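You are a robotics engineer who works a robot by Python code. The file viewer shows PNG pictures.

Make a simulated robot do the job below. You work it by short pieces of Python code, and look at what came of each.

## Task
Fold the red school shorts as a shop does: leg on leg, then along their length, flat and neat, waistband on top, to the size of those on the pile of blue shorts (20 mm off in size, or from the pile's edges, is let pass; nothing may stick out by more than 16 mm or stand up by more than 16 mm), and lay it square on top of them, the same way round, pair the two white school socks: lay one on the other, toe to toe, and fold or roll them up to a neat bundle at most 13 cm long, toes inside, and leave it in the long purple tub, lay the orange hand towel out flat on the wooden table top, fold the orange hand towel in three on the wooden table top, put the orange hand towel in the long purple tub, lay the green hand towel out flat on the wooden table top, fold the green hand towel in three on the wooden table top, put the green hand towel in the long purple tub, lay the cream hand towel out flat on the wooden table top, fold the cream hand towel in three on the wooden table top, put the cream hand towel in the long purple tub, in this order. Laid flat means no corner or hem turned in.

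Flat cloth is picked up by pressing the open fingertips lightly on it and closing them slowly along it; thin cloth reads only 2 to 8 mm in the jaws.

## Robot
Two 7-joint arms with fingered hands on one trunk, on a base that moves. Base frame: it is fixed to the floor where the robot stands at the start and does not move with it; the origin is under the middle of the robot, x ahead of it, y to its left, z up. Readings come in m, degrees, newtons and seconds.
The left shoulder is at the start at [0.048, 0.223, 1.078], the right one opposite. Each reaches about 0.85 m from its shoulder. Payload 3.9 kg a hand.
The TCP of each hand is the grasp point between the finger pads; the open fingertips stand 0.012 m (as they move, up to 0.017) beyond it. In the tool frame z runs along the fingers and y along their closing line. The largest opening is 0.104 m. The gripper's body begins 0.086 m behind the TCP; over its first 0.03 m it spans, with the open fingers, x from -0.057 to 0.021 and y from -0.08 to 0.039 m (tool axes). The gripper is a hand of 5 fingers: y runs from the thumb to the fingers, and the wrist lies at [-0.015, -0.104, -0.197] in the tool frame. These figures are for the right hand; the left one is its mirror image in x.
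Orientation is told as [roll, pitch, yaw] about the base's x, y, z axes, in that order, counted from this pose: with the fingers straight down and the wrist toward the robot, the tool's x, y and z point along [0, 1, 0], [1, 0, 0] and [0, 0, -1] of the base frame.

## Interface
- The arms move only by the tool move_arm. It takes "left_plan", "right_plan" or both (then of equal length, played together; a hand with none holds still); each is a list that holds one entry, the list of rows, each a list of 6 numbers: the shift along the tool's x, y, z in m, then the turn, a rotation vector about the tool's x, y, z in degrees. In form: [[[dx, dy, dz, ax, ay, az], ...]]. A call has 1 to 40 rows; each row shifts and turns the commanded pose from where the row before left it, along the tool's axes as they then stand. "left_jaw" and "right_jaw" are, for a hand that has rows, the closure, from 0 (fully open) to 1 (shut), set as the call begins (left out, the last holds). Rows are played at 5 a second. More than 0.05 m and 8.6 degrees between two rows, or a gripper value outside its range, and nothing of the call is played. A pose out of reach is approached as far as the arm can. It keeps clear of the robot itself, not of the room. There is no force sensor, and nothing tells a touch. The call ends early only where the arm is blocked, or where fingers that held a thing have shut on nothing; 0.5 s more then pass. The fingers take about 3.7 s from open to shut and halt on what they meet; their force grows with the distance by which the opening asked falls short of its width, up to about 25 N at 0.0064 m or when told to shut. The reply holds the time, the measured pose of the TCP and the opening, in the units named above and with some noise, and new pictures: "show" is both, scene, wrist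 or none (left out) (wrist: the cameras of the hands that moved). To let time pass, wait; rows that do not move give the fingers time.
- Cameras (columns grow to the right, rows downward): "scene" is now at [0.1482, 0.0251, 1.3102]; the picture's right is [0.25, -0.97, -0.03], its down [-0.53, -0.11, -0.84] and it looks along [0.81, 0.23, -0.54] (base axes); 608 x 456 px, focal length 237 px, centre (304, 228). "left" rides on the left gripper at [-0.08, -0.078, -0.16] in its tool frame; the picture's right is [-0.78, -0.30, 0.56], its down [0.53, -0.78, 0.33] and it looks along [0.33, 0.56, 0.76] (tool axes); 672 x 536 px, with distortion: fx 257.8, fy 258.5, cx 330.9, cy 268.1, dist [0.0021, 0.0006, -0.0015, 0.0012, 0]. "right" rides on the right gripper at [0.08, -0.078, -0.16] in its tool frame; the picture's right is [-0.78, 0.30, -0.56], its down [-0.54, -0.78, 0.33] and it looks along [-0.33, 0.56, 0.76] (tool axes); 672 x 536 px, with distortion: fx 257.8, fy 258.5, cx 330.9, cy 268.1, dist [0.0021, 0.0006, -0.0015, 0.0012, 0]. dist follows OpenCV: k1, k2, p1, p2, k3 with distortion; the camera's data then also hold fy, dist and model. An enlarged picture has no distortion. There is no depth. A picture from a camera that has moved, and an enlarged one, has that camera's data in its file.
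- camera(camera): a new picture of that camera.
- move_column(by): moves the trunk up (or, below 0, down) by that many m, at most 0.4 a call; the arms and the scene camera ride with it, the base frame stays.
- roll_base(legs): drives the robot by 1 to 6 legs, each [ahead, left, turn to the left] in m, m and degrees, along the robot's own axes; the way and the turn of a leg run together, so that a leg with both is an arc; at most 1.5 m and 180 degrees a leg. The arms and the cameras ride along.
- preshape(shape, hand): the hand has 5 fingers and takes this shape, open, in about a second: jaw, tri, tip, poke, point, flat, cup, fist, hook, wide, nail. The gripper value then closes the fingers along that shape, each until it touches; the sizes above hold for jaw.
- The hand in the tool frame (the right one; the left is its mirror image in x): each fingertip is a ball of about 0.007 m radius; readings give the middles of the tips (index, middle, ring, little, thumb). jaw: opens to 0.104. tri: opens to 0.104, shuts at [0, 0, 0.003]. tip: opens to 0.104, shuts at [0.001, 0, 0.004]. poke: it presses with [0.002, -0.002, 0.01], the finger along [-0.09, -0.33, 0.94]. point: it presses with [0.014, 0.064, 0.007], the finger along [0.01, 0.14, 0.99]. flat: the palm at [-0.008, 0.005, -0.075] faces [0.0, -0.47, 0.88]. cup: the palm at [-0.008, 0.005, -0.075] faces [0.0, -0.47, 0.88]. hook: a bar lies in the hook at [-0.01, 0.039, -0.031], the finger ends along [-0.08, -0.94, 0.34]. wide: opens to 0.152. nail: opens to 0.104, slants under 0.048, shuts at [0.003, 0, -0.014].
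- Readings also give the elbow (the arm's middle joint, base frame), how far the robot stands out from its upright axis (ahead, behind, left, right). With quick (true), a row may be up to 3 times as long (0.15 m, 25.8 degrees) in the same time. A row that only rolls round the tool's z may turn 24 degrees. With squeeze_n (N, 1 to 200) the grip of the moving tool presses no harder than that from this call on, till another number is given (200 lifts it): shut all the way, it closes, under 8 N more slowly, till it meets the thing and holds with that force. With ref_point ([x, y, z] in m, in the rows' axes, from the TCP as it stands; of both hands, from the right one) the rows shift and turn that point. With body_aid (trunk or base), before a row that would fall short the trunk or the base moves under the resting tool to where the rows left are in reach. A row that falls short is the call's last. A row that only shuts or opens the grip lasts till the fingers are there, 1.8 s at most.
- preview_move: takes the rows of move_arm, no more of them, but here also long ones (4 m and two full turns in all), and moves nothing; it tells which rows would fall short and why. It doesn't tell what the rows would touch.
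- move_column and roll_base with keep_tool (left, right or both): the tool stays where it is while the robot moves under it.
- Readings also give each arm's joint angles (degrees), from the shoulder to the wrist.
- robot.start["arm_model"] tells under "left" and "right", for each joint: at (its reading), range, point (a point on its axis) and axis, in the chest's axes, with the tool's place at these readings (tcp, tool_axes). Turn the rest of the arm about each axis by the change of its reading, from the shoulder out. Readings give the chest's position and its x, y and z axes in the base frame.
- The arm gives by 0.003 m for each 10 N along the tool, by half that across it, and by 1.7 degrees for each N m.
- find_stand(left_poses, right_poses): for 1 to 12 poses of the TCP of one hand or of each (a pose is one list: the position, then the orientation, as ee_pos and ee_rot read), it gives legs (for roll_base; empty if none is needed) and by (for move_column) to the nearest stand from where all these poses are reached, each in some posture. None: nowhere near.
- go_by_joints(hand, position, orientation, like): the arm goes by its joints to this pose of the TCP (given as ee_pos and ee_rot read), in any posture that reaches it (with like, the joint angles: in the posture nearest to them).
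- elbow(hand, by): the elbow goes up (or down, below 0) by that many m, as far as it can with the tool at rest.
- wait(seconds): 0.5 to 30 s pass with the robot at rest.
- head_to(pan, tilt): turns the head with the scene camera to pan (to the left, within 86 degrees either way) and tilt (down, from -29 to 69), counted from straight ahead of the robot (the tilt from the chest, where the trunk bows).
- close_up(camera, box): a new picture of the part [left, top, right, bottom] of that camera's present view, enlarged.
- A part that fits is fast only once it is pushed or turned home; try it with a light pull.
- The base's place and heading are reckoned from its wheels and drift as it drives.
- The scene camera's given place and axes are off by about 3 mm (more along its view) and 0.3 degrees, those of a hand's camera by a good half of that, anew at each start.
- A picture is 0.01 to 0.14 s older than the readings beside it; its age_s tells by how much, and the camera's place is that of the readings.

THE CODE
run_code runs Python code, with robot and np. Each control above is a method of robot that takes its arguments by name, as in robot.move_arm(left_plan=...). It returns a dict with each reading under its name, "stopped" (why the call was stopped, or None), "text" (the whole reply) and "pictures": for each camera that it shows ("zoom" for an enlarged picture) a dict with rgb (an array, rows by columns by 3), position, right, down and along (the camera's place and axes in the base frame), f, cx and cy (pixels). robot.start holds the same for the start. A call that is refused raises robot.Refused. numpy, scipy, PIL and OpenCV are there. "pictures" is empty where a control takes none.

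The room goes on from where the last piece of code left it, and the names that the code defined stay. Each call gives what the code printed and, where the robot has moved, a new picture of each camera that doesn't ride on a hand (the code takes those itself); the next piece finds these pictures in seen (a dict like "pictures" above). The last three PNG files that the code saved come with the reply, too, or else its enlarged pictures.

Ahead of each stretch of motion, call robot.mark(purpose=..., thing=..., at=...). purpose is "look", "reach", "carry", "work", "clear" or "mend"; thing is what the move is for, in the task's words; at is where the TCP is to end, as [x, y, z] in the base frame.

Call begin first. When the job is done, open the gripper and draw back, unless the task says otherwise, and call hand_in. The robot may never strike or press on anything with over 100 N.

Request:
begin()

```text
The code runs in /workdir/runs/start0.
t: 0.0
left_ee_pos: [0.2109, 0.2173, 1.393]
left_ee_rot: [0.0, 0.0, 0.0]
left_width: 0.1035
left_shape: jaw
left_fingertips: [[-0.006, 0.058, 0.0028], [0.0111, 0.0588, 0.0037], [0.0274, 0.06, -0.0002], [0.0423, 0.0568, -0.019], [0.0006, -0.0582, 0.0025]]
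left_joint angles: [20.0, 146.7, 57.3, 77.5, 138.4, -110.8, 37.5]
left_elbow: [-0.002, 0.389, 1.357]
right_ee_pos: [0.4363, 0.0122, 1.3267]
right_ee_rot: [-0.1, -0.1, -0.2]
right_width: 0.1037
right_shape: jaw
right_fingertips: [[0.0065, 0.0577, 0.0029], [-0.0112, 0.0585, 0.0043], [-0.0283, 0.0587, -0.0007], [-0.043, 0.0576, -0.0189], [-0.0004, -0.0587, 0.0015]]
right_joint angles: [155.8, 4.8, -91.3, 57.2, -72.5, 101.8, -126.0]
right_elbow: [0.221, -0.231, 1.357]
trunk travel left (down, up): [-0.2, 0.192]
robot x, y, heading: [0.0041, -0.0004, -0.2]
stands out: [0.51, 0.42, 0.47, 0.3]
chest position: [0.0081, 0.0012, 1.0827]
chest axes: [[0.9913, -0.0001, -0.1317], [0.0, 1.0, -0.0011], [0.1317, 0.0011, 0.9913]]
head pan, tilt: [14.9, 25.4]
at 0 s; pictures: scene
```

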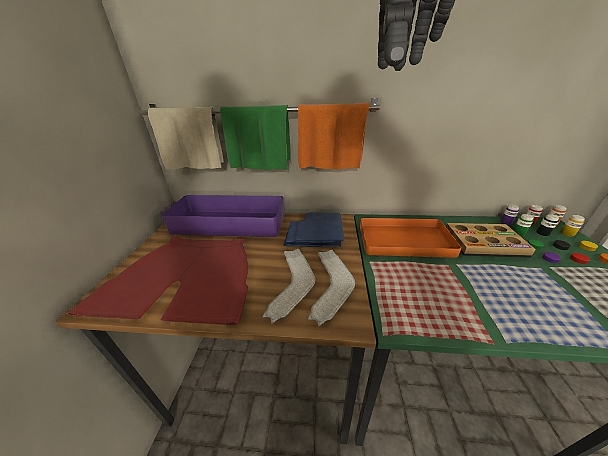

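```python
import json, os
s=robot.start
for k,v in s.items():
    if k not in('pictures','text'): print(k, v)
p=s['pictures']['scene']
print({k:v for k,v in p.items() if k!='rgb'})
from PIL import Image
r=robot.close_up(camera='scene',box=[40,180,390,350])
z=r['pictures']['zoom']; print({k:v for k,v in z.items() if k!='rgb'}, z['rgb'].shape)
Image.fromarray(z['rgb']).save('a.png')
r=robot.close_up(camera='scene',box=[130,80,400,260])
z2=r['pictures']['zoom']; 
Image.fromarray(z2['rgb']).save('b.png')
print(r['text'])
```

```text
stopped None
t 0.0
left_ee_pos [0.2109, 0.2173, 1.393]
left_ee_rot [0.0, 0.0, 0.0]
left_width 0.1035
left_shape jaw
left_fingertips [[-0.006, 0.058, 0.0028], [0.0111, 0.0588, 0.0037], [0.0274, 0.06, -0.0002], [0.0423, 0.0568, -0.019], [0.0006, -0.0582, 0.0025]]
left_joint angles [20.0, 146.7, 57.3, 77.5, 138.4, -110.8, 37.5]
left_elbow [-0.002, 0.389, 1.357]
right_ee_pos [0.4363, 0.0122, 1.3267]
right_ee_rot [-0.1, -0.1, -0.2]
right_width 0.1037
right_shape jaw
right_fingertips [[0.0065, 0.0577, 0.0029], [-0.0112, 0.0585, 0.0043], [-0.0283, 0.0587, -0.0007], [-0.043, 0.0576, -0.0189], [-0.0004, -0.0587, 0.0015]]
right_joint angles [155.8, 4.8, -91.3, 57.2, -72.5, 101.8, -126.0]
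right_elbow [0.221, -0.231, 1.357]
trunk travel left (down, up) [-0.2, 0.192]
robot x, y, heading [0.0041, -0.0004, -0.2]
stands out [0.51, 0.42, 0.47, 0.3]
chest position [0.0081, 0.0012, 1.0827]
chest axes [[0.9913, -0.0001, -0.1317], [0.0, 1.0, -0.0011], [0.1317, 0.0011, 0.9913]]
head pan, tilt [14.9, 25.4]
arm_model {'left': {'at': [20.01, 146.72, 57.32, 77.54, 138.45, -110.83, 37.46], 'range': [[-66.0, 170.0], [-23.0, 147.0], [-147.0, 147.0], [2.0, 144.0], [-164.0, 164.0], [-115.0, 115.0], [-172.0, 172.0]], 'point': [[0.0401, 0.1523, 0.0008], [0.0401, 0.2218, 0.0009], [0.012, 0.2757, 0.0781], [-0.0466, 0.3872, 0.2708], [-0.0266, 0.3459, 0.3583], [0.0308, 0.2288, 0.5172], [0.0694, 0.2289, 0.478]], 'axis': [[0.0001, -1.0, -0.0011], [0.9397, -0.0002, 0.342], [0.286, -0.5479, -0.7862], [0.8922, 0.4515, 0.0099], [-0.2795, 0.5695, -0.773], [-0.4324, -0.7935, -0.4282], [-0.7018, -0.002, 0.7124]], 'slides': [False, False, False, False, False, False, False], 'tcp': [0.1604, 0.2142, 0.3354], 'tool_axes': [[-0.001, 1.0, 0.0018], [0.9913, 0.0008, 0.1317], [0.1317, 0.0019, -0.9913]]}, 'right': {'at': [155.77, 4.85, -91.3, 57.16, -72.48, 101.77, -126.03], 'range': [[-66.0, 170.0], [-23.0, 147.0], [-147.0, 147.0], [2.0, 144.0], [-164.0, 164.0], [-115.0, 115.0], [-172.0, 172.0]], 'point': [[0.0402, -0.1547, 0.0005], [0.0402, -0.2243, 0.0004], [0.0804, -0.2326, 0.0897], [0.1753, -0.2323, 0.2994], [0.2075, -0.1681, 0.3671], [0.2627, -0.0055, 0.4803], [0.3014, -0.0056, 0.4412]], 'axis': [[0.0001, -1.0, -0.0011], [0.9118, 0.0006, -0.4106], [0.4091, -0.0854, 0.9085], [-0.9108, 0.022, 0.4123], [0.2683, 0.7906, 0.5504], [-0.5734, 0.5902, -0.5683], [0.7031, -0.0015, -0.7111]], 'slides': [False, False, False, False, False, False, False], 'tcp': [0.3926, 0.0093, 0.2988], 'tool_axes': [[0.0028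, 1.0, 0.0006], [0.991, -0.0029, 0.1336], [0.1336, 0.0003, -0.991]]}}
{'position': array([0.1482, 0.0251, 1.3102]), 'right': array([ 0.2543, -0.9666, -0.0327]), 'down': array([-0.5302, -0.1111, -0.8405]), 'along': array([ 0.8088,  0.2311, -0.5408]), 'f': 237.2, 'cx': 304.0, 'cy': 228.0, 'age_s': 0.034}
{'position': array([0.1482, 0.0251, 1.3102]), 'right': array([ 0.2543, -0.9666, -0.0327]), 'down': array([-0.5302, -0.1111, -0.8405]), 'along': array([ 0.8088,  0.2311, -0.5408]), 'f': 412.0, 'cx': 458.6, 'cy': 163.7, 'age_s': 0.034} (456, 608, 3)
2.25 times; it has an f, cx and cy of its own
at 0 s; pictures: a.png, b.png
```

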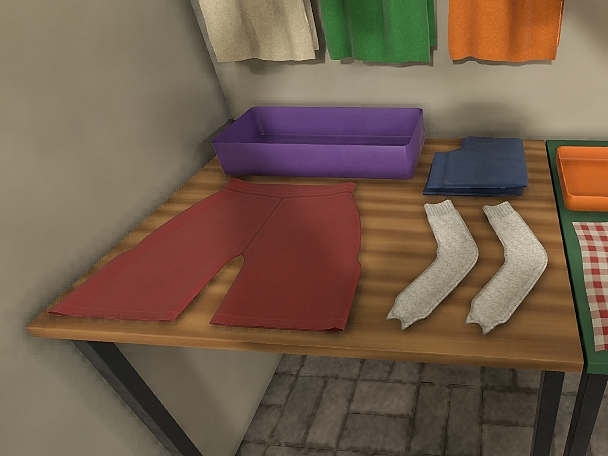

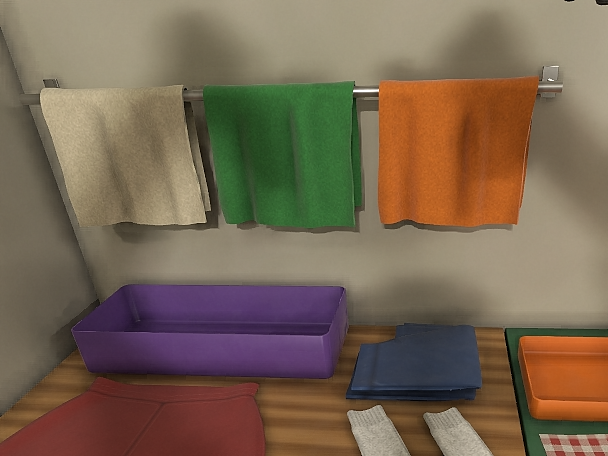

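```python
import cv2
P0=seen if 'seen' in dir() else None
pics={}
for c in ('left','right','scene'):
    r=robot.camera(camera=c); p=r['pictures'][c]; pics[c+'0']=p
    print(c,{k:v for k,v in p.items() if k!='rgb'})
    Image.fromarray(p['rgb']).resize((p['rgb'].shape[1]*2,p['rgb'].shape[0]*2),Image.LANCZOS).save(c+'.png')
```

```text
left {'position': array([0.133 , 0.1381, 1.5536]), 'right': array([-0.2942, -0.7781, -0.555 ]), 'down': array([-0.778 ,  0.5323, -0.3339]), 'along': array([ 0.5552,  0.3335, -0.7619]), 'f': 257.8, 'cx': 330.9, 'cy': 268.1, 'fy': 258.5, 'dist': array([ 0.0021,  0.0006, -0.0015,  0.0012,  0.    ]), 'model': 'radial', 'age_s': 0.021}
right {'position': array([0.3583, 0.0925, 1.4871]), 'right': array([ 0.2935, -0.7744,  0.5606]), 'down': array([-0.777 , -0.5349, -0.332 ]), 'along': array([ 0.557 , -0.3381, -0.7586]), 'f': 257.8, 'cx': 330.9, 'cy': 268.1, 'fy': 258.5, 'dist': array([ 0.0021,  0.0006, -0.0015,  0.0012,  0.    ]), 'model': 'radial', 'age_s': 0.031}
scene {'position': array([0.1482, 0.0251, 1.3102]), 'right': array([ 0.2543, -0.9666, -0.0327]), 'down': array([-0.5302, -0.1111, -0.8405]), 'along': array([ 0.8088,  0.2311, -0.5408]), 'f': 237.2, 'cx': 304.0, 'cy': 228.0, 'age_s': 0.034}
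at 0 s; pictures: left.png, right.png, scene.png
```

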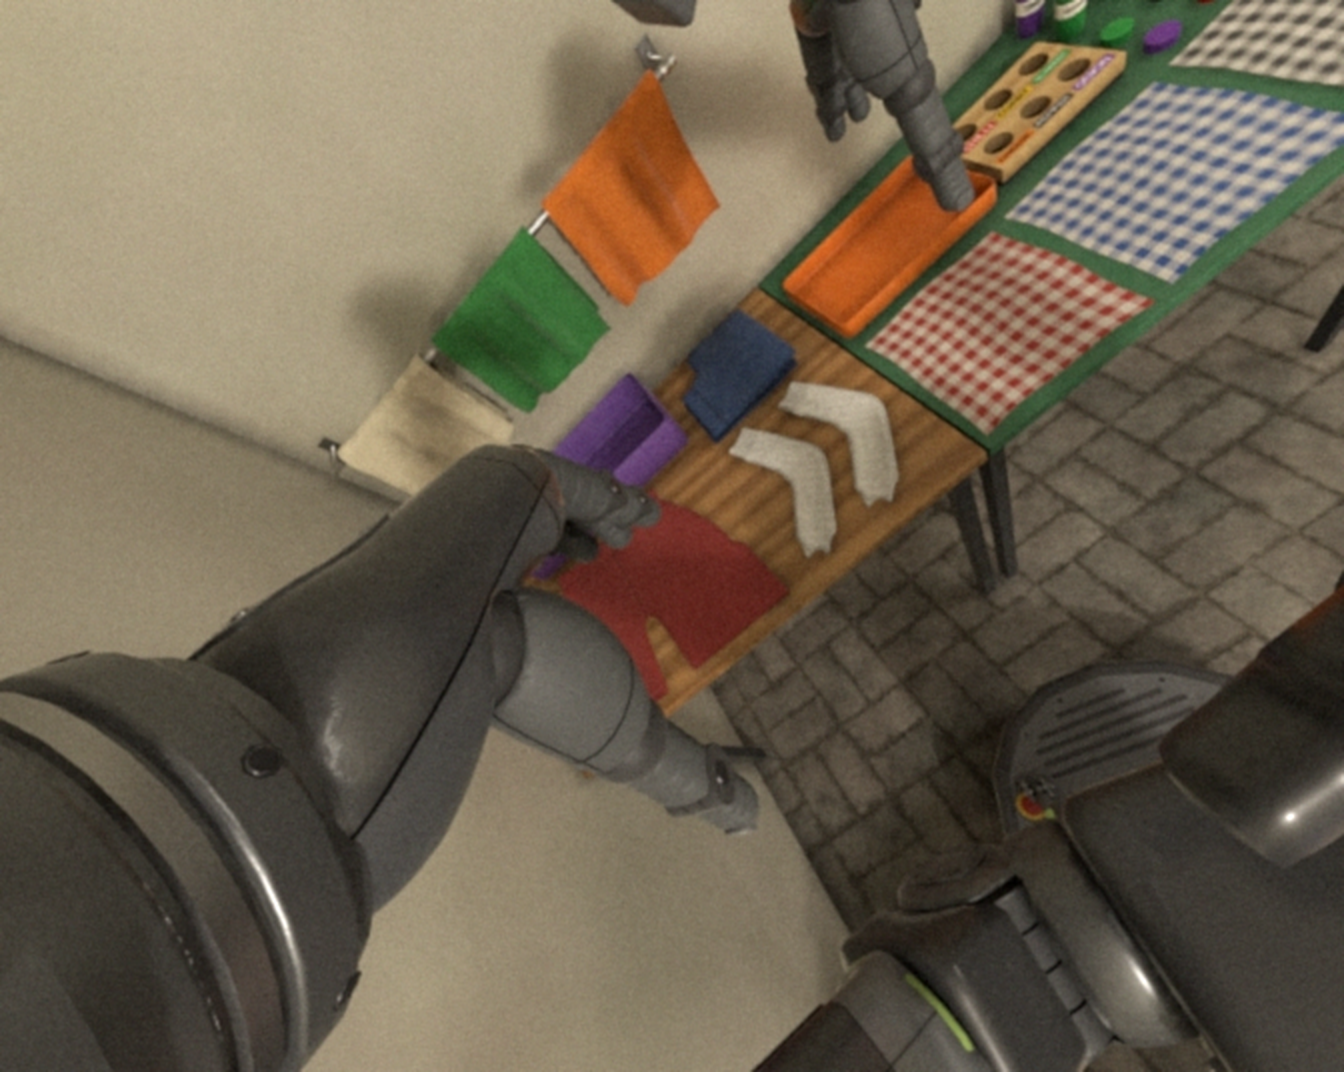

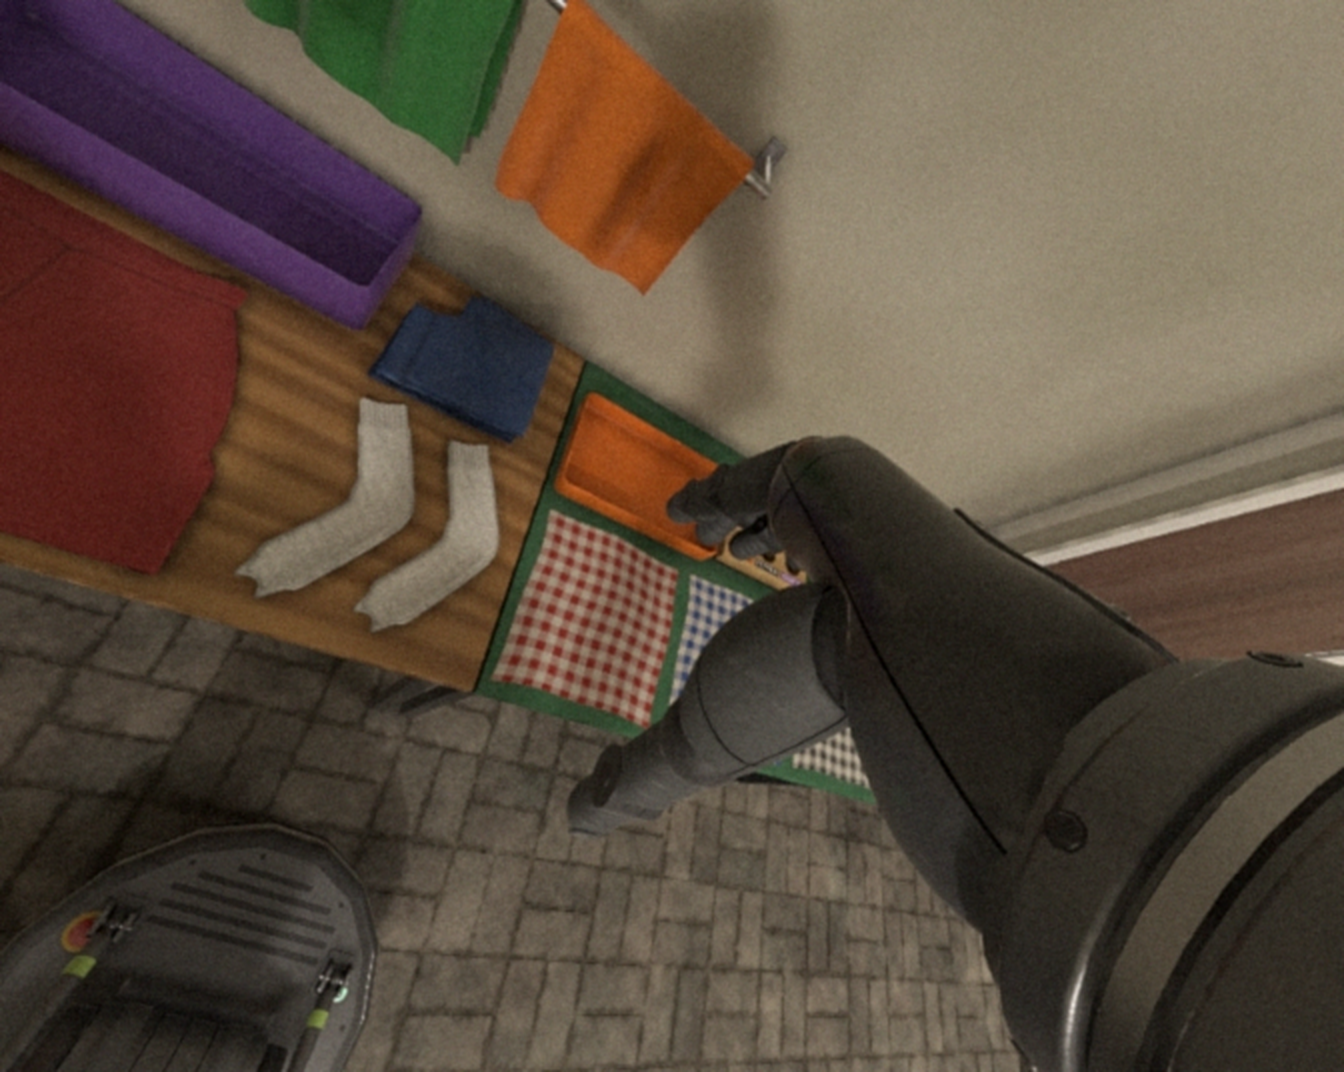

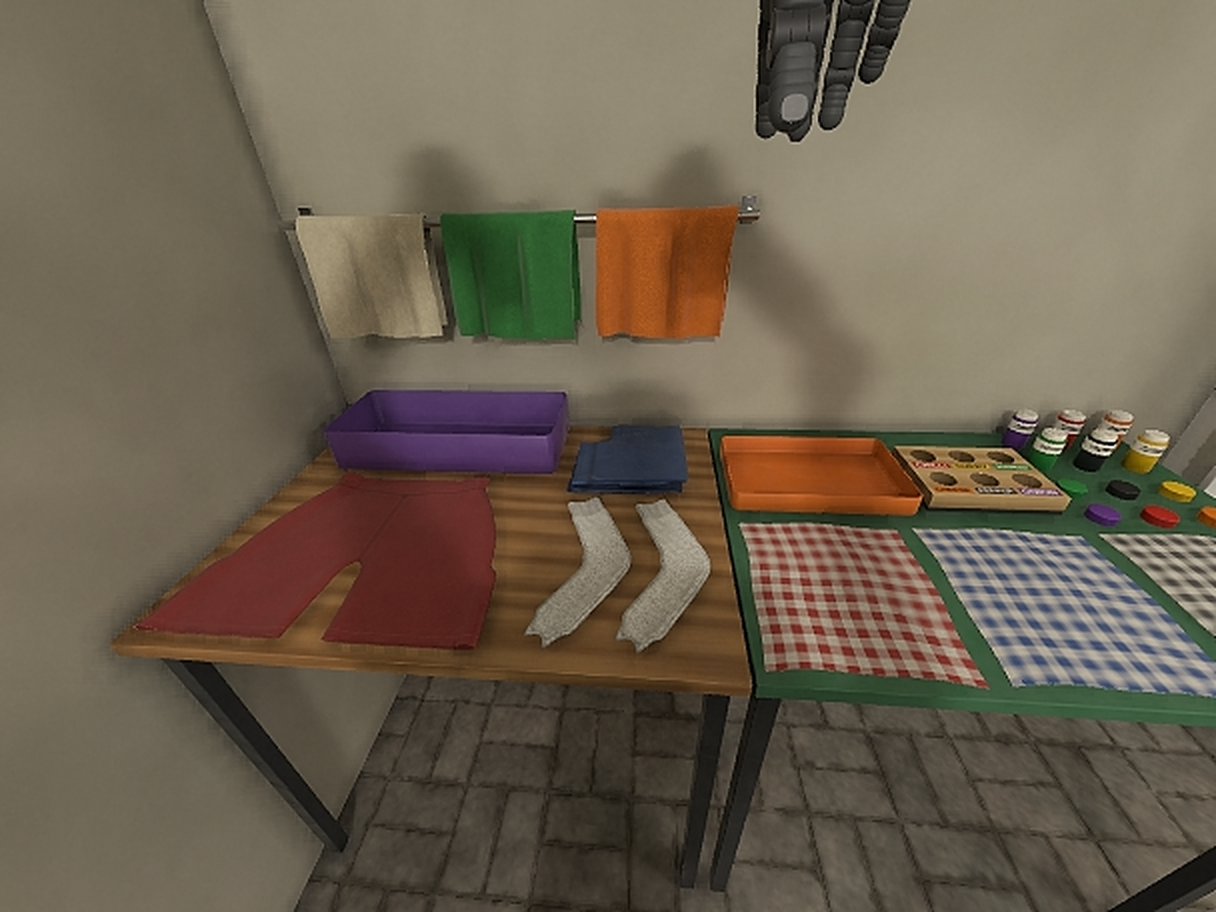

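```python
from scipy.spatial.transform import Rotation as Rot
np.set_printoptions(precision=4,suppress=True,linewidth=160)
def ray(p,u,v):
    fx=p['f']; fy=p.get('fy',fx)
    if 'dist' in p and p['dist'] is not None:
        K=np.array([[fx,0,p['cx']],[0,fy,p['cy']],[0,0,1.]])
        x,y=cv2.undistortPoints(np.array([[[u,v]]],float),K,np.array(p['dist'],float))[0,0]
    else: x,y=(u-p['cx'])/fx,(v-p['cy'])/fy
    d=np.array(p['along'])+x*np.array(p['right'])+y*np.array(p['down'])
    return np.array(p['position'],float),d/np.linalg.norm(d)
def proj(p,X):
    X=np.atleast_2d(np.array(X,float))-p['position']
    c=np.stack([X@p['right'],X@p['down'],X@p['along']],1)
    x=c[:,0]/c[:,2]; y=c[:,1]/c[:,2]
    if 'dist' in p and p['dist'] is not None:
        k1,k2,p1,p2,k3=p['dist']; r2=x*x+y*y; f=1+k1*r2+k2*r2*r2
        x,y=x*f+2*p1*x*y+p2*(r2+2*x*x), y*f+p1*(r2+2*y*y)+2*p2*x*y
    return np.stack([p['cx']+p['f']*x,p['cy']+p.get('fy',p['f'])*y],1)
def tri(obs):
    A=np.zeros((3,3));b=np.zeros(3);rs=[]
    for p,u,v in obs:
        o,d=ray(p,u,v);M=np.eye(3)-np.outer(d,d);A+=M;b+=M@o;rs.append((o,M))
    X=np.linalg.solve(A,b)
    return X,[round(float(np.linalg.norm(M@(X-o))),4) for o,M in rs]
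def onz(p,u,v,z):
    o,d=ray(p,u,v); return o+d*(z-o[2])/d[2]
S,Rr,L=pics['scene0'],pics['right0'],pics['left0']
def t2(name,s,r,l):
    obs=[(p,(q[0]+.5)/2-.5,(q[1]+.5)/2-.5) for p,q in((S,s),(Rr,r),(L,l)) if q]
    print(name,*tri(obs))
t2('tab FR',(750,686),(473,690),(987,451))
t2('tab BR',(708,429),(585,362),(758,288))
t2('s1a',(526,633),(235,574),(808,556));t2('s1b',(544,647),(257,597),(829,550))
t2('s2a',(617,637),(355,610),(868,505));t2('s2b',(638,652),(375,632),(892,500))
t2('sh',(476,648),(158,572),(790,592)); t2('wb',(490,479),(247,293),None)
t2('oBL',(600,337),(497,188),(628,304));t2('oBR',(720,337),(644,293),(719,205))
t2('oTL',(597,210),(570,3),(544,205));t2('oTR',(738,206),(754,162),(651,71))
t2('gBR',(574,339),(459,162),(608,327));t2('gBL',(461,334),None,(529,411))
t2('gTL',(442,213),None,(434,343));t2('gTR',(574,211),None,(524,228))
t2('cTL',(297,216),None,(338,455));t2('cTR',(423,214),None,(418,357))
t2('railend',(760,215),(768,194),(672,60))
t2('mount',(750,203),(775,147),(645,45))
t2('tub BR',(568,393),(422,208),(632,374));t2('tubFR',(553,436),(370,295),(686,437))
t2('pile BR',(682,427),(554,347),(738,310));t2('pile FR',(687,477),(516,432),(795,353)); t2('pile FL',(569,489),(369,373),(716,440))
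```

```text
tab FR [ 0.5038 -0.0432  0.7706] [0.0058, 0.0072, 0.0015]
tab BR [1.1143 0.0598 0.7691] [0.0032, 0.0089, 0.0071]
s1a [0.503  0.2473 0.7787] [0.002, 0.0042, 0.0025]
s1b [0.4917 0.2158 0.7778] [0.0034, 0.0039, 0.001]
s2a [0.5256 0.1281 0.7781] [0.0029, 0.0059, 0.0032]
s2b [0.5134 0.0962 0.7748] [0.0043, 0.0069, 0.0027]
sh [0.4714 0.3033 0.7702] [0.0041, 0.0054, 0.0037]
wb [0.818  0.4561 0.7783] [0.0031, 0.0031]
oBL [1.0178 0.2775 1.0055] [0.0037, 0.0047, 0.0021]
oBR [1.0625 0.052  1.0026] [0.0023, 0.006, 0.0045]
oTL [1.0042 0.2702 1.2278] [0.0028, 0.0044, 0.0021]
oTR [1.0625 0.0433 1.2272] [0.0023, 0.0079, 0.0063]
gBR [1.0191 0.3321 0.9972] [0.0038, 0.0064, 0.0032]
gBL [0.9432 0.5388 1.0227] [0.0002, 0.0002]
gTL [0.9451 0.533  1.2301] [0.0034, 0.0034]
gTR [1.0022 0.3148 1.2264] [0.0019, 0.0019]
cTL [0.9104 0.8008 1.231 ] [0.0029, 0.0029]
cTR [0.9569 0.5775 1.2279] [0.0027, 0.0027]
railend [1.0751 0.0076 1.2116] [0.0007, 0.0079, 0.0074]
mount [1.1555 0.0253 1.2234] [0.0018, 0.0067, 0.0056]
tub BR [1.066  0.3767 0.8516] [0.0031, 0.0062, 0.009]
tubFR [0.827  0.3231 0.8755] [0.0093, 0.0242, 0.0331]
pile BR [1.078  0.1178 0.7869] [0.0022, 0.0069, 0.0076]
pile FR [0.86   0.0841 0.8057] [0.0036, 0.003, 0.0062]
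pile FL [0.8212 0.2944 0.7767] [0.0028, 0.0038, 0.0011]
at 0 s; pictures: none, as the robot has not moved
```

```python
from PIL import ImageDraw
def zoom(box,cam='scene'):
    return robot.close_up(camera=cam,box=[int(round(b)) for b in box])['pictures']['zoom']
def tiles(box,n=3,cam='scene'):
    l,t,r,b=box; W,H=(608,456) if cam=='scene' else (672,536)
    w,h=W//n,H//n; out=[]
    nx=max(1,int(np.ceil((r-l-8)/(w-8)))); ny=max(1,int(np.ceil((b-t-8)/(h-8))))
    for x in np.linspace(l,max(l,r-w),nx):
        for y in np.linspace(t,max(t,b-h),ny):
            x0=int(min(max(x,0),W-w)); y0=int(min(max(y,0),H-h))
            out.append(zoom([x0,y0,x0+w,y0+h],cam))
    return out
# table frame: a ahead (to wall), b left ; TF=(origin, yaw)
TF=[np.array([0.,0.]),0.]
def T2B(P):
    P=np.array(P,float); c,s_=np.cos(np.radians(TF[1])),np.sin(np.radians(TF[1])); Q=P.copy()
    Q[...,0]=TF[0][0]+c*P[...,0]-s_*P[...,1]; Q[...,1]=TF[0][1]+s_*P[...,0]+c*P[...,1]; return Q
def B2T(P):
    P=np.array(P,float); c,s_=np.cos(np.radians(TF[1])),np.sin(np.radians(TF[1])); Q=P.copy()
    x=P[...,0]-TF[0][0]; y=P[...,1]-TF[0][1]
    Q[...,0]=c*x+s_*y; Q[...,1]=-s_*x+c*y; return Q
def ortho(ps,ar,br,z,res=0.001,grid=0.05,name=None,gain=1.0,marks=None):
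    if isinstance(ps,dict): ps=[ps]
    a=np.arange(ar[1],ar[0],-res); b=np.arange(br[1],br[0],-res)
    A,B=np.meshgrid(a,b,indexing='ij'); X=T2B(np.stack([A,B,np.full_like(A,z)],-1).reshape(-1,3))
    out=np.zeros(A.shape+(3,),np.uint8); best=np.full(A.shape,-1.)
    for p in ps:
        uv=proj(p,X).reshape(A.shape+(2,)).astype(np.float32); H,W=p['rgb'].shape[:2]
        front=((X-p['position'])@p['along']>0).reshape(A.shape)
        m=np.minimum(np.minimum(uv[...,0],W-1-uv[...,0]),np.minimum(uv[...,1],H-1-uv[...,1])); m[~front]=-1
        im=cv2.remap(np.ascontiguousarray(p['rgb']),uv[...,0],uv[...,1],cv2.INTER_CUBIC)
        k=(m>best)&(m>=0); out[k]=im[k]; best[k]=m[k]
    raw=out.copy()
    im=Image.fromarray(np.clip(out*float(gain),0,255).astype(np.uint8)); d=ImageDraw.Draw(im,'RGBA')
    if grid:
        for v in np.arange(np.ceil(ar[0]/grid)*grid,ar[1],grid):
            y=(ar[1]-v)/res; d.line([(0,y),(im.width,y)],fill=(255,255,255,50)); d.text((2,y-11),'%.2f'%v,fill=(255,255,0,255))
        for v in np.arange(np.ceil(br[0]/grid)*grid,br[1],grid):
            x=(br[1]-v)/res; d.line([(x,0),(x,im.height)],fill=(255,255,255,50)); d.text((x+2,2),'%.2f'%v,fill=(0,255,255,255))
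    for m in (marks or []):
        y=(ar[1]-m[0])/res; x=(br[1]-m[1])/res; d.ellipse([x-3,y-3,x+3,y+3],outline=(0,255,0,255))
    if name: im.save(name)
    return raw
Z0=tiles([45,185,385,355],4)
ortho(Z0,(0.25,1.2),(-0.15,1.05),0.772,name='o.png',gain=1.3);
```

```text
at 0 s; pictures: o.png
```

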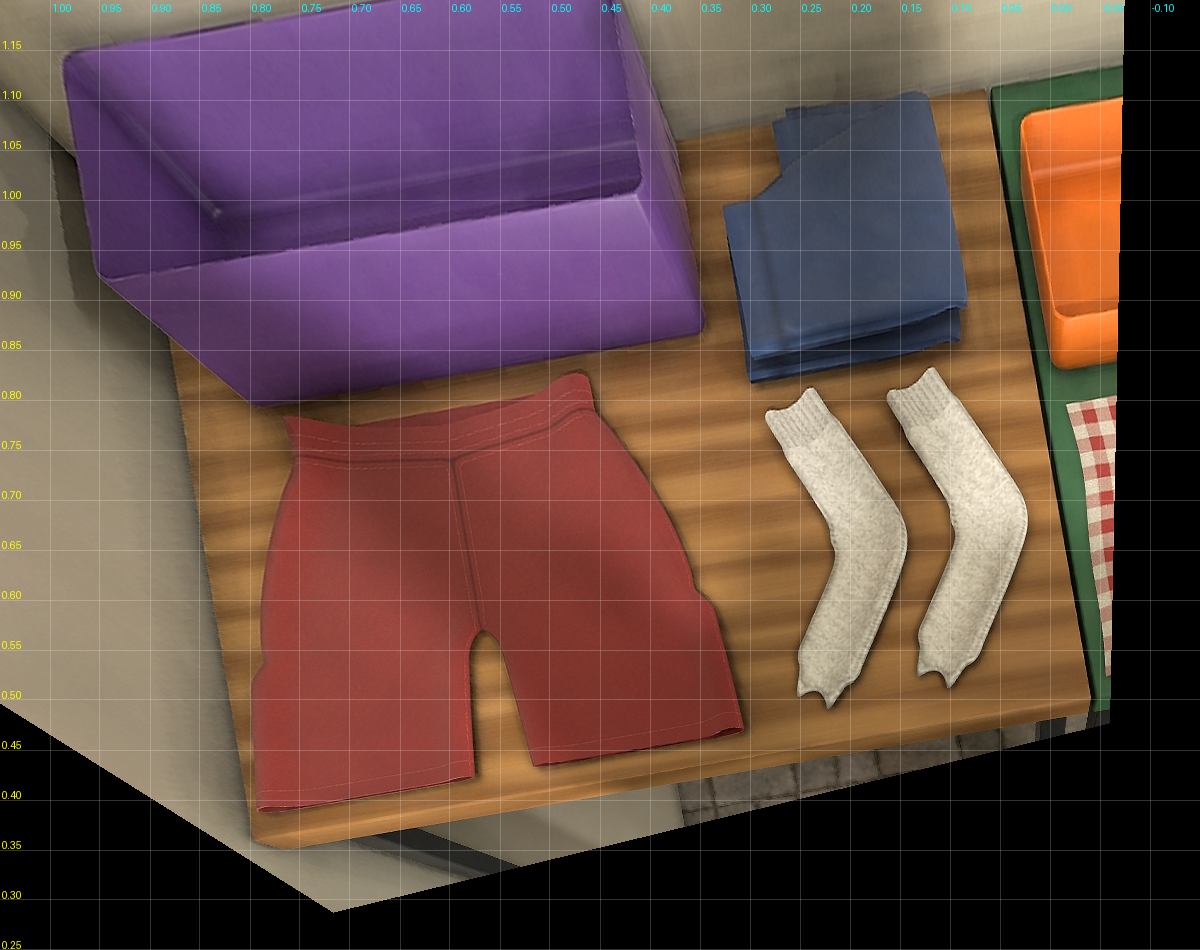

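```python
TF[0]=np.array([0.503,-0.041]);TF[1]=9.6
ortho(Z0,(-0.08,0.72),(-0.08,0.95),0.772,res=0.0008,name='o.png',gain=1.3);
zp=zoom([266,192,366,267]); Image.fromarray(np.clip(zp['rgb']*1.8,0,255).astype(np.uint8)).resize((1216,912),Image.LANCZOS).save('a.png')
zr=zoom([170,130,290,226],'right'); Image.fromarray(np.clip(zr['rgb']*2.2,0,255).astype(np.uint8)).resize((1344,1072),Image.LANCZOS).save('b.png')
```

```text
at 0 s; pictures: o.png, a.png, b.png
```

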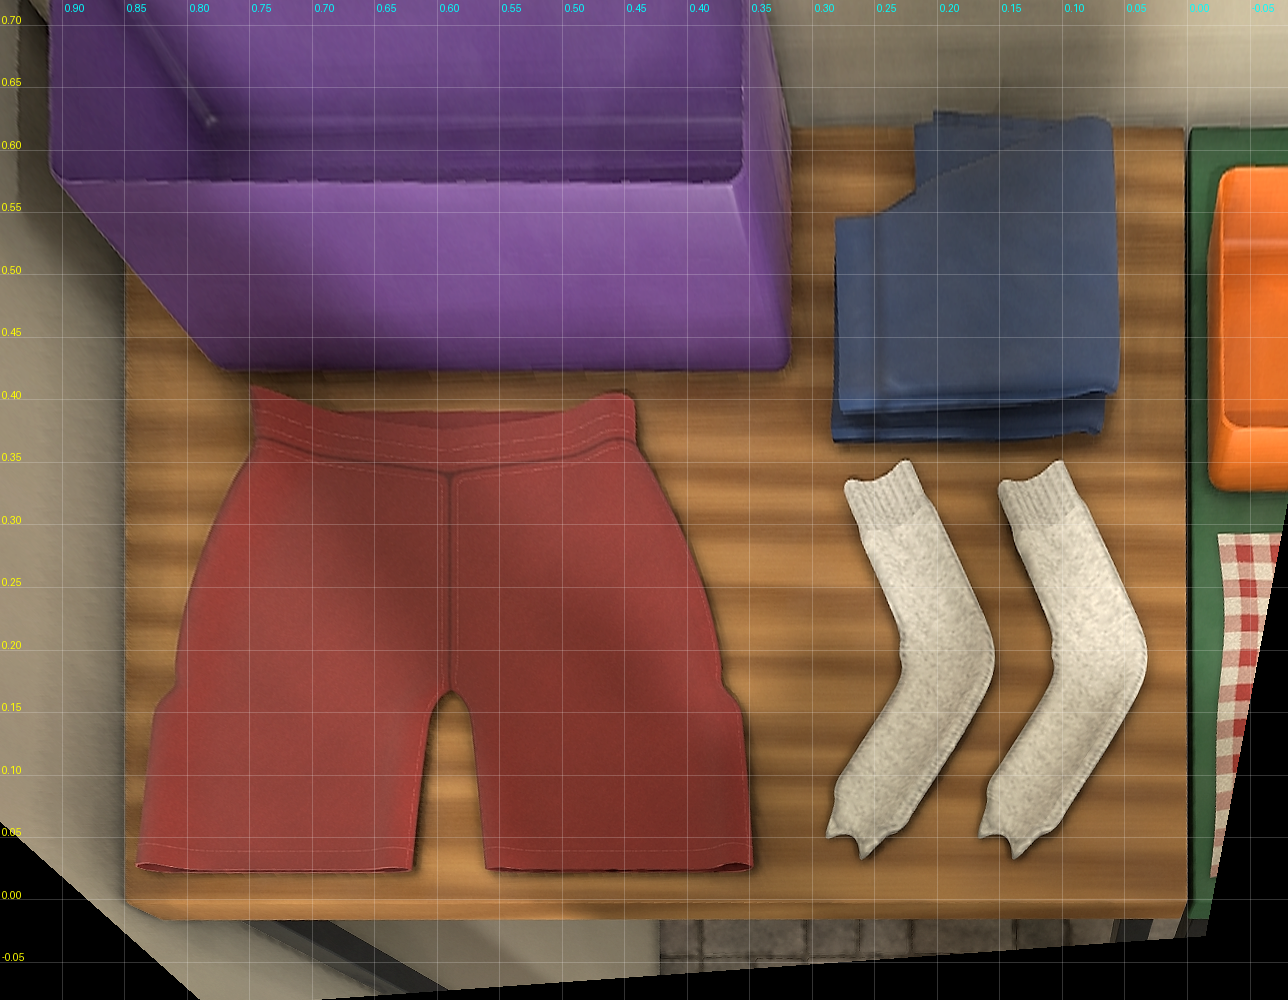

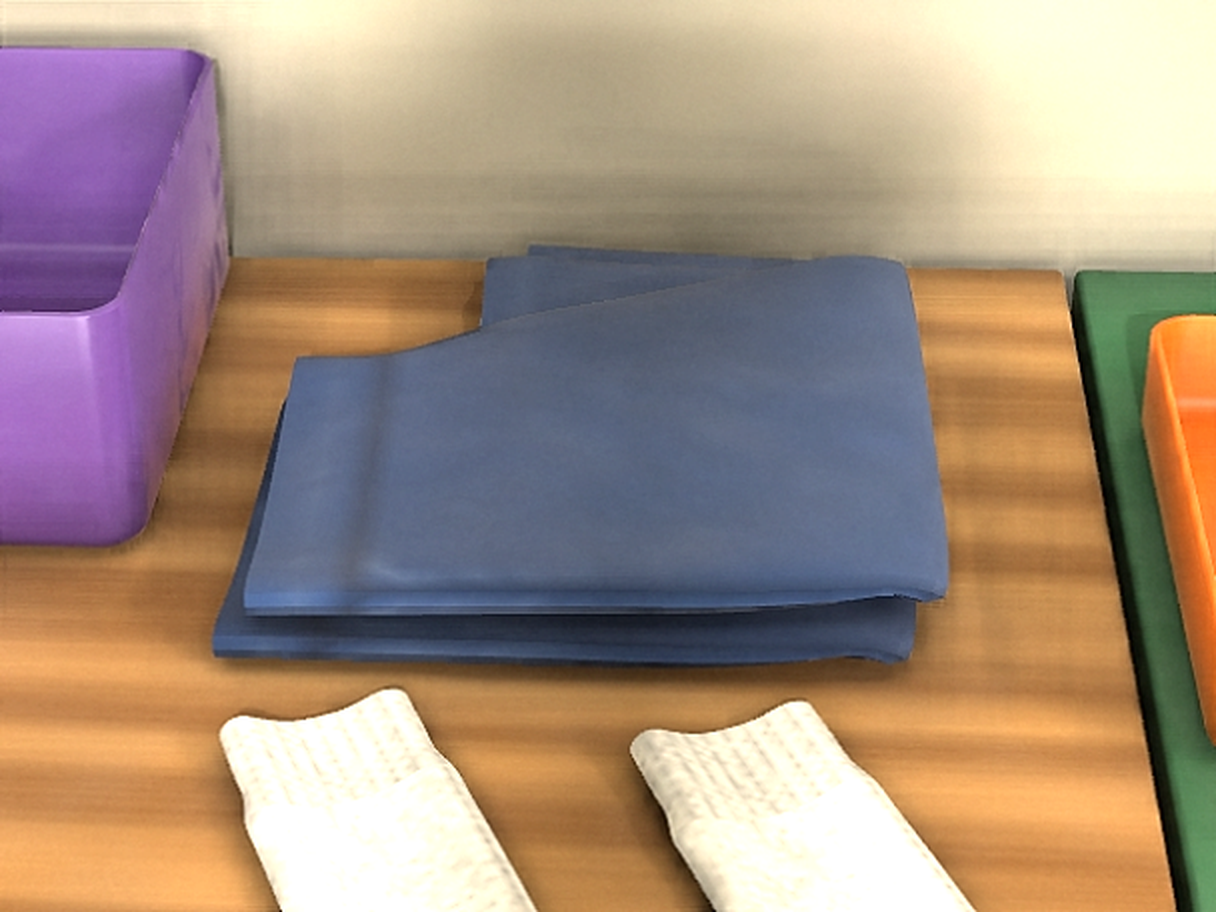

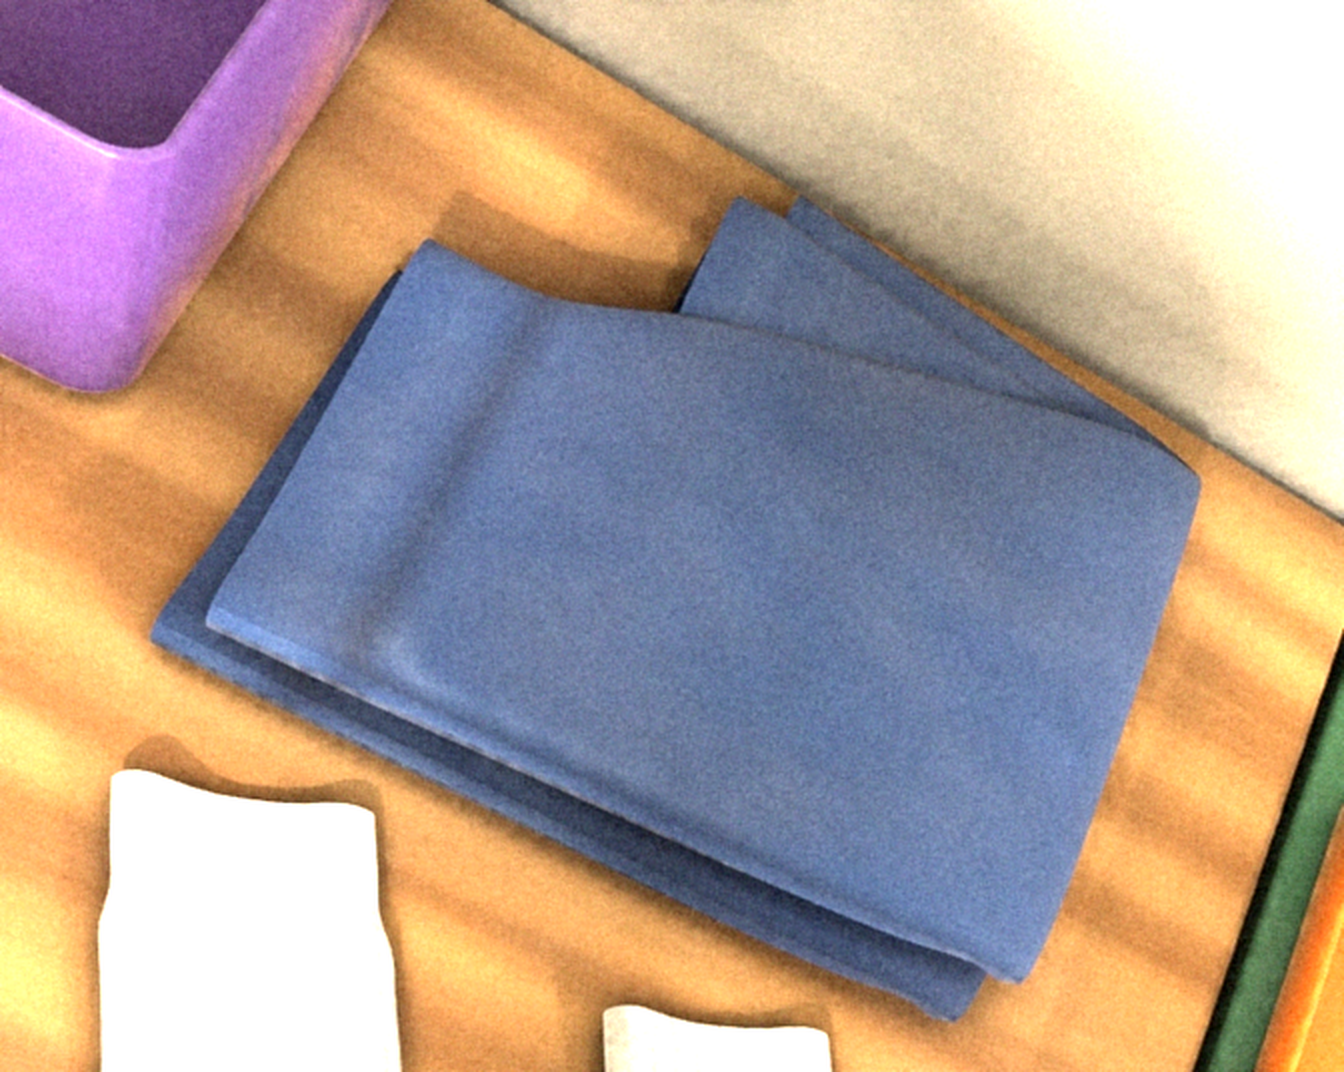

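```python
def h(q): return ((q[0]+.5)/2-.5,(q[1]+.5)/2-.5)
for q in [(404,677),(350,800),(300,905)]: print('floor/wall scene',B2T(onz(S,*h(q),0)))
for q in [(712,690),(790,830),(850,935)]: print('floor/wall left',B2T(onz(L,*h(q),0)))
# vertical corner line
for p,qs in ((S,[(205,0),(345,398)]),(L,[(0,335),(320,470)])):
    for q in qs:
        o,d=ray(p,*h(q)); o2=B2T(o); d2=B2T(o+d)-o2
        print('corner ray at a=.655',o2+d2*(0.655-o2[0])/d2[0])
for q in [(1020,720),(1100,662),(1000,800),(1170,665)]: print('base rim',onz(L,*h(q),0.2),onz(L,*h(q),0.3))
for q in [(270,826),(200,835),(340,865),(378,950),(60,900)]: print('base rim R',onz(Rr,*h(q),0.2),onz(Rr,*h(q),0.3))
def tz(name,obs):
    X,e=tri([(p,*h(q)) for p,q in obs]); print(name,B2T(X),e); return B2T(X)
tz('wb near top',[(zp,(245,607)),(zr,(208,615))])
tz('wb near low',[(zp,(214,653)),(zr,(151,637))])
tz('wb far top',[(zp,(297,357)),(zr,(429,239))])
tz('hem far top',[(zp,(488,258)),(zr,(737,197))])
tz('hem far low',[(zp,(530,246)),(zr,(802,196))])
tz('fold far',[(zp,(905,263)),(zr,(1199,477))])
tz('fold near top',[(zp,(947,597)),(zr,(1026,981))])
tz('fold near low',[(zp,(908,658)),(zr,(956,1019))])
tz('tub rim FR',[(zp,(108,311)),(zr,(145,150))])
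tz('tub bot FR',[(zp,(130,542)),(zr,(105,392))])
tz('table BR',[(zp,(1062,271)),(Rr,(585,362))])
zt=zoom([135,85,395,185]); Image.fromarray(zt['rgb']).resize((1216,912),Image.LANCZOS).save('a.png')
zl=zoom([150,10,370,220],'left'); Image.fromarray(zl['rgb']).resize((1344,1072),Image.LANCZOS).save('b.png')
```

```text
floor/wall scene [0.4407 0.856  0.    ]
floor/wall scene [0.1189 0.8424 0.    ]
floor/wall scene [-0.0736  0.8425  0.    ]
floor/wall left [0.2788 0.8522 0.    ]
floor/wall left [-0.1724  0.8526  0.    ]
floor/wall left [-0.4272  0.8496  0.    ]
corner ray at a=.655 [0.655  0.8693 1.5397]
corner ray at a=.655 [0.655  0.8799 0.8221]
corner ray at a=.655 [0.655  0.8762 1.6089]
corner ray at a=.655 [0.655  0.8813 1.1958]
base rim [0.2141 0.1212 0.2   ] [0.2081 0.1224 0.3   ]
base rim [ 0.2544 -0.063   0.2   ] [ 0.2455 -0.0482  0.3   ]
base rim [0.0982 0.2391 0.2   ] [0.1008 0.2316 0.3   ]
base rim [ 0.2049 -0.1506  0.2   ] [ 0.1996 -0.1292  0.3   ]
base rim R [0.2615 0.0477 0.2   ] [0.269  0.0512 0.3   ]
base rim R [0.2196 0.135  0.2   ] [0.2304 0.1317 0.3   ]
base rim R [ 0.2395 -0.0959  0.2   ] [ 0.2487 -0.0812  0.3   ]
base rim R [ 0.1381 -0.234   0.2   ] [ 0.1552 -0.2086  0.3   ]
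base rim R [0.0977 0.2411 0.2   ] [0.1179 0.2296 0.3   ]
wb near top [0.3735 0.2693 0.786 ] [0.004, 0.004]
wb near low [0.3705 0.2798 0.7701] [0.004, 0.004]
wb far top [0.5186 0.2721 0.7887] [0.0048, 0.0048]
hem far top [0.5993 0.2116 0.7845] [0.0048, 0.0048]
hem far low [0.621  0.1972 0.7779] [0.0052, 0.0052]
fold far [0.6012 0.0578 0.7842] [0.0043, 0.0043]
fold near top [0.3896 0.0525 0.7857] [0.005, 0.005]
fold near low [0.3765 0.0644 0.7717] [0.0048, 0.0048]
tub rim FR [0.4396 0.3192 0.8522] [0.0034, 0.0034]
tub bot FR [0.4369 0.3189 0.7649] [0.0045, 0.0045]
table BR [ 0.6181 -0.0038  0.7731] [0.0066, 0.0066]
at 0 s; pictures: a.png, b.png
```

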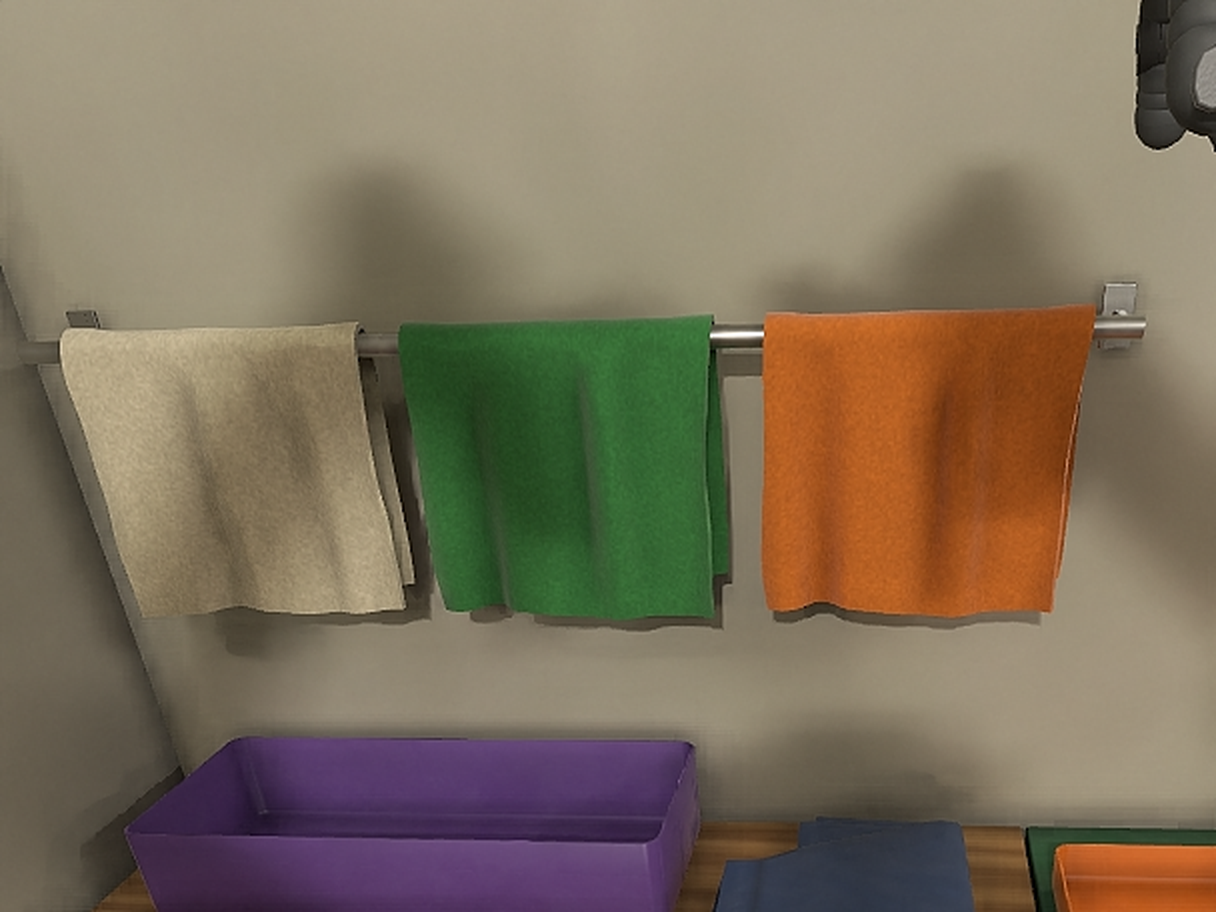

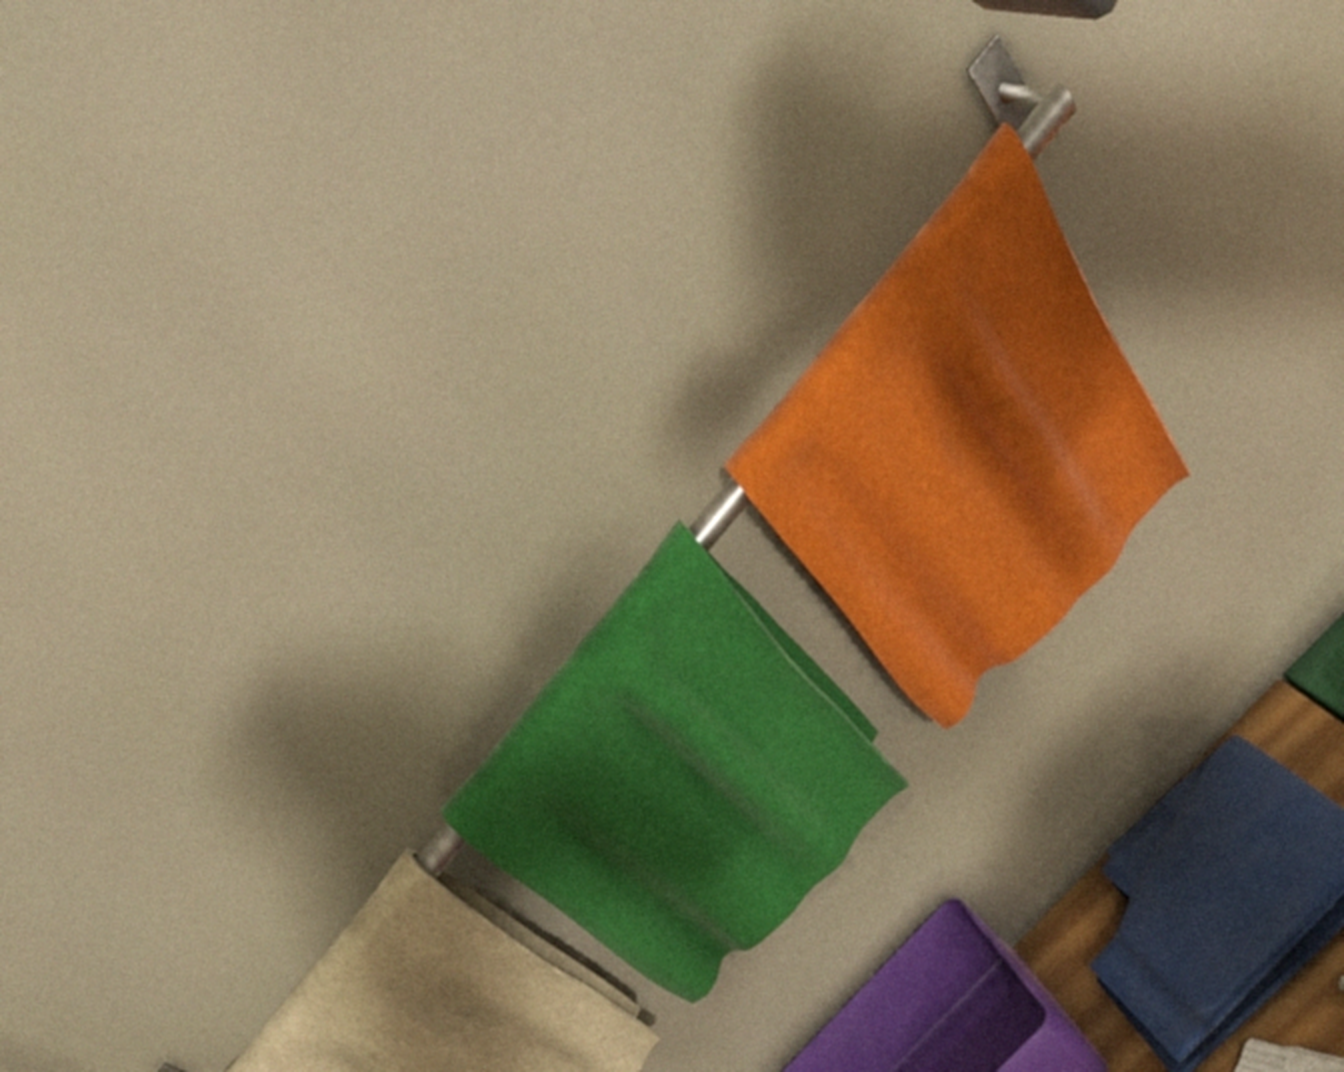

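```python
AM=robot.start['arm_model']
R0=np.array([[0,1,0],[1,0,0],[0,0,-1.]]).T
def rpy2R(r): return Rot.from_euler('xyz',r,degrees=True).as_matrix()@R0
def R2rpy(R): return Rot.from_matrix(R@R0.T).as_euler('xyz',degrees=True)
ST={k:v for k,v in robot.start.items() if k not in('pictures','arm_model')}
def upd(r):
    for k,v in r.items():
        if k not in('pictures',): ST[k]=v
    return r
def fkc(hand,q):
    m=AM[hand]; R=np.eye(3); t=np.zeros(3); pts=[];axs=[]
    for i in range(7):
        p=np.array(m['point'][i]); a=np.array(m['axis'][i]); a=a/np.linalg.norm(a)
        pts.append(R@p+t); axs.append(R@a)
        Ri=Rot.from_rotvec(a*np.radians(q[i]-m['at'][i])).as_matrix()
        t=t+R@(p-Ri@p); R=R@Ri
    return R@np.array(m['tcp'])+t, R@np.array(m['tool_axes']).T, np.array(pts), np.array(axs)
def chest(): return np.array(ST['chest position']),np.array(ST['chest axes']).T
for hd in('left','right'):
    p,R,pts,_=fkc(hd,ST[hd+'_joint angles']); c,C=chest()
    print(hd,c+C@p,ST[hd+'_ee_pos'],R2rpy(C@R),c+C@pts[3],ST[hd+'_elbow'], 'wrist in tool',R.T@(pts[5]-p),R.T@(pts[6]-p), np.linalg.norm(pts[3]-pts[1]),np.linalg.norm(pts[5]-pts[3]))
r=robot.preview_move(right_plan=[[[-0.2,0.0,0.4,0,0,0]]]); print(r)
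for d in (0.6,0.7,0.75,0.8,0.85,0.9,1.0):
    r=robot.find_stand(right_poses=[[d,-0.22,0.79,0,0,0]]); print(d,{k:v for k,v in r.items() if k in('legs','by','text')})
```

```text
left [0.2116 0.216  1.394 ] [0.2109, 0.2173, 1.393] [-0.0321 -0.0492  0.1197] [-0.0024  0.3888  1.3568] [-0.002, 0.389, 1.357] wrist in tool [ 0.0151 -0.1045 -0.1973] [ 0.015  -0.0714 -0.1533] 0.32820734364361304 0.302975704941956
right [0.4363 0.0111 1.3271] [0.4363, 0.0122, 1.3267] [-0.1322 -0.1379 -0.1646] [ 0.2212 -0.2305  1.3568] [0.221, -0.231, 1.357] wrist in tool [-0.0151 -0.1044 -0.1972] [-0.0151 -0.0713 -0.1533] 0.3282026965154309 0.302988135482517
{'stopped': None, 'text': 'every row is in reach\nright fingertips at the last pose, as now bent (base frame): [[0.495, -0.184, 0.924], [0.496, -0.201, 0.923], [0.496, -0.218, 0.928], [0.494, -0.233, 0.947], [0.378, -0.189, 0.925]]', 'every row is in reach': '', 'right fingertips at the last pose, as now bent (base frame)': [[0.495, -0.184, 0.924], [0.496, -0.201, 0.923], [0.496, -0.218, 0.928], [0.494, -0.233, 0.947], [0.378, -0.189, 0.925]], 'pictures': {}}
0.6 {'text': 'legs: []\nby: 0.0', 'legs': [], 'by': 0.0}
0.7 {'text': 'legs: []\nby: -0.1', 'legs': [], 'by': -0.1}
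0.75 {'text': 'legs: [[0.075, 0.0, 0.0]]\nby: -0.1', 'legs': [[0.075, 0.0, 0.0]], 'by': -0.1}
0.8 {'text': 'legs: [[0.15, 0.0, 0.0]]\nby: 0.0', 'legs': [[0.15, 0.0, 0.0]], 'by': 0.0}
0.85 {'text': 'legs: [[0.15, 0.0, 0.0]]\nby: -0.1', 'legs': [[0.15, 0.0, 0.0]], 'by': -0.1}
0.9 {'text': 'legs: [[0.225, 0.0, 0.0]]\nby: -0.1', 'legs': [[0.225, 0.0, 0.0]], 'by': -0.1}
1.0 {'text': 'legs: [[0.225, 0.0, 0.0], [0.0, 0.0, 30.0]]\nby: -0.1', 'legs': [[0.225, 0.0, 0.0], [0.0, 0.0, 30.0]], 'by': -0.1}
at 0 s; pictures: scene
```

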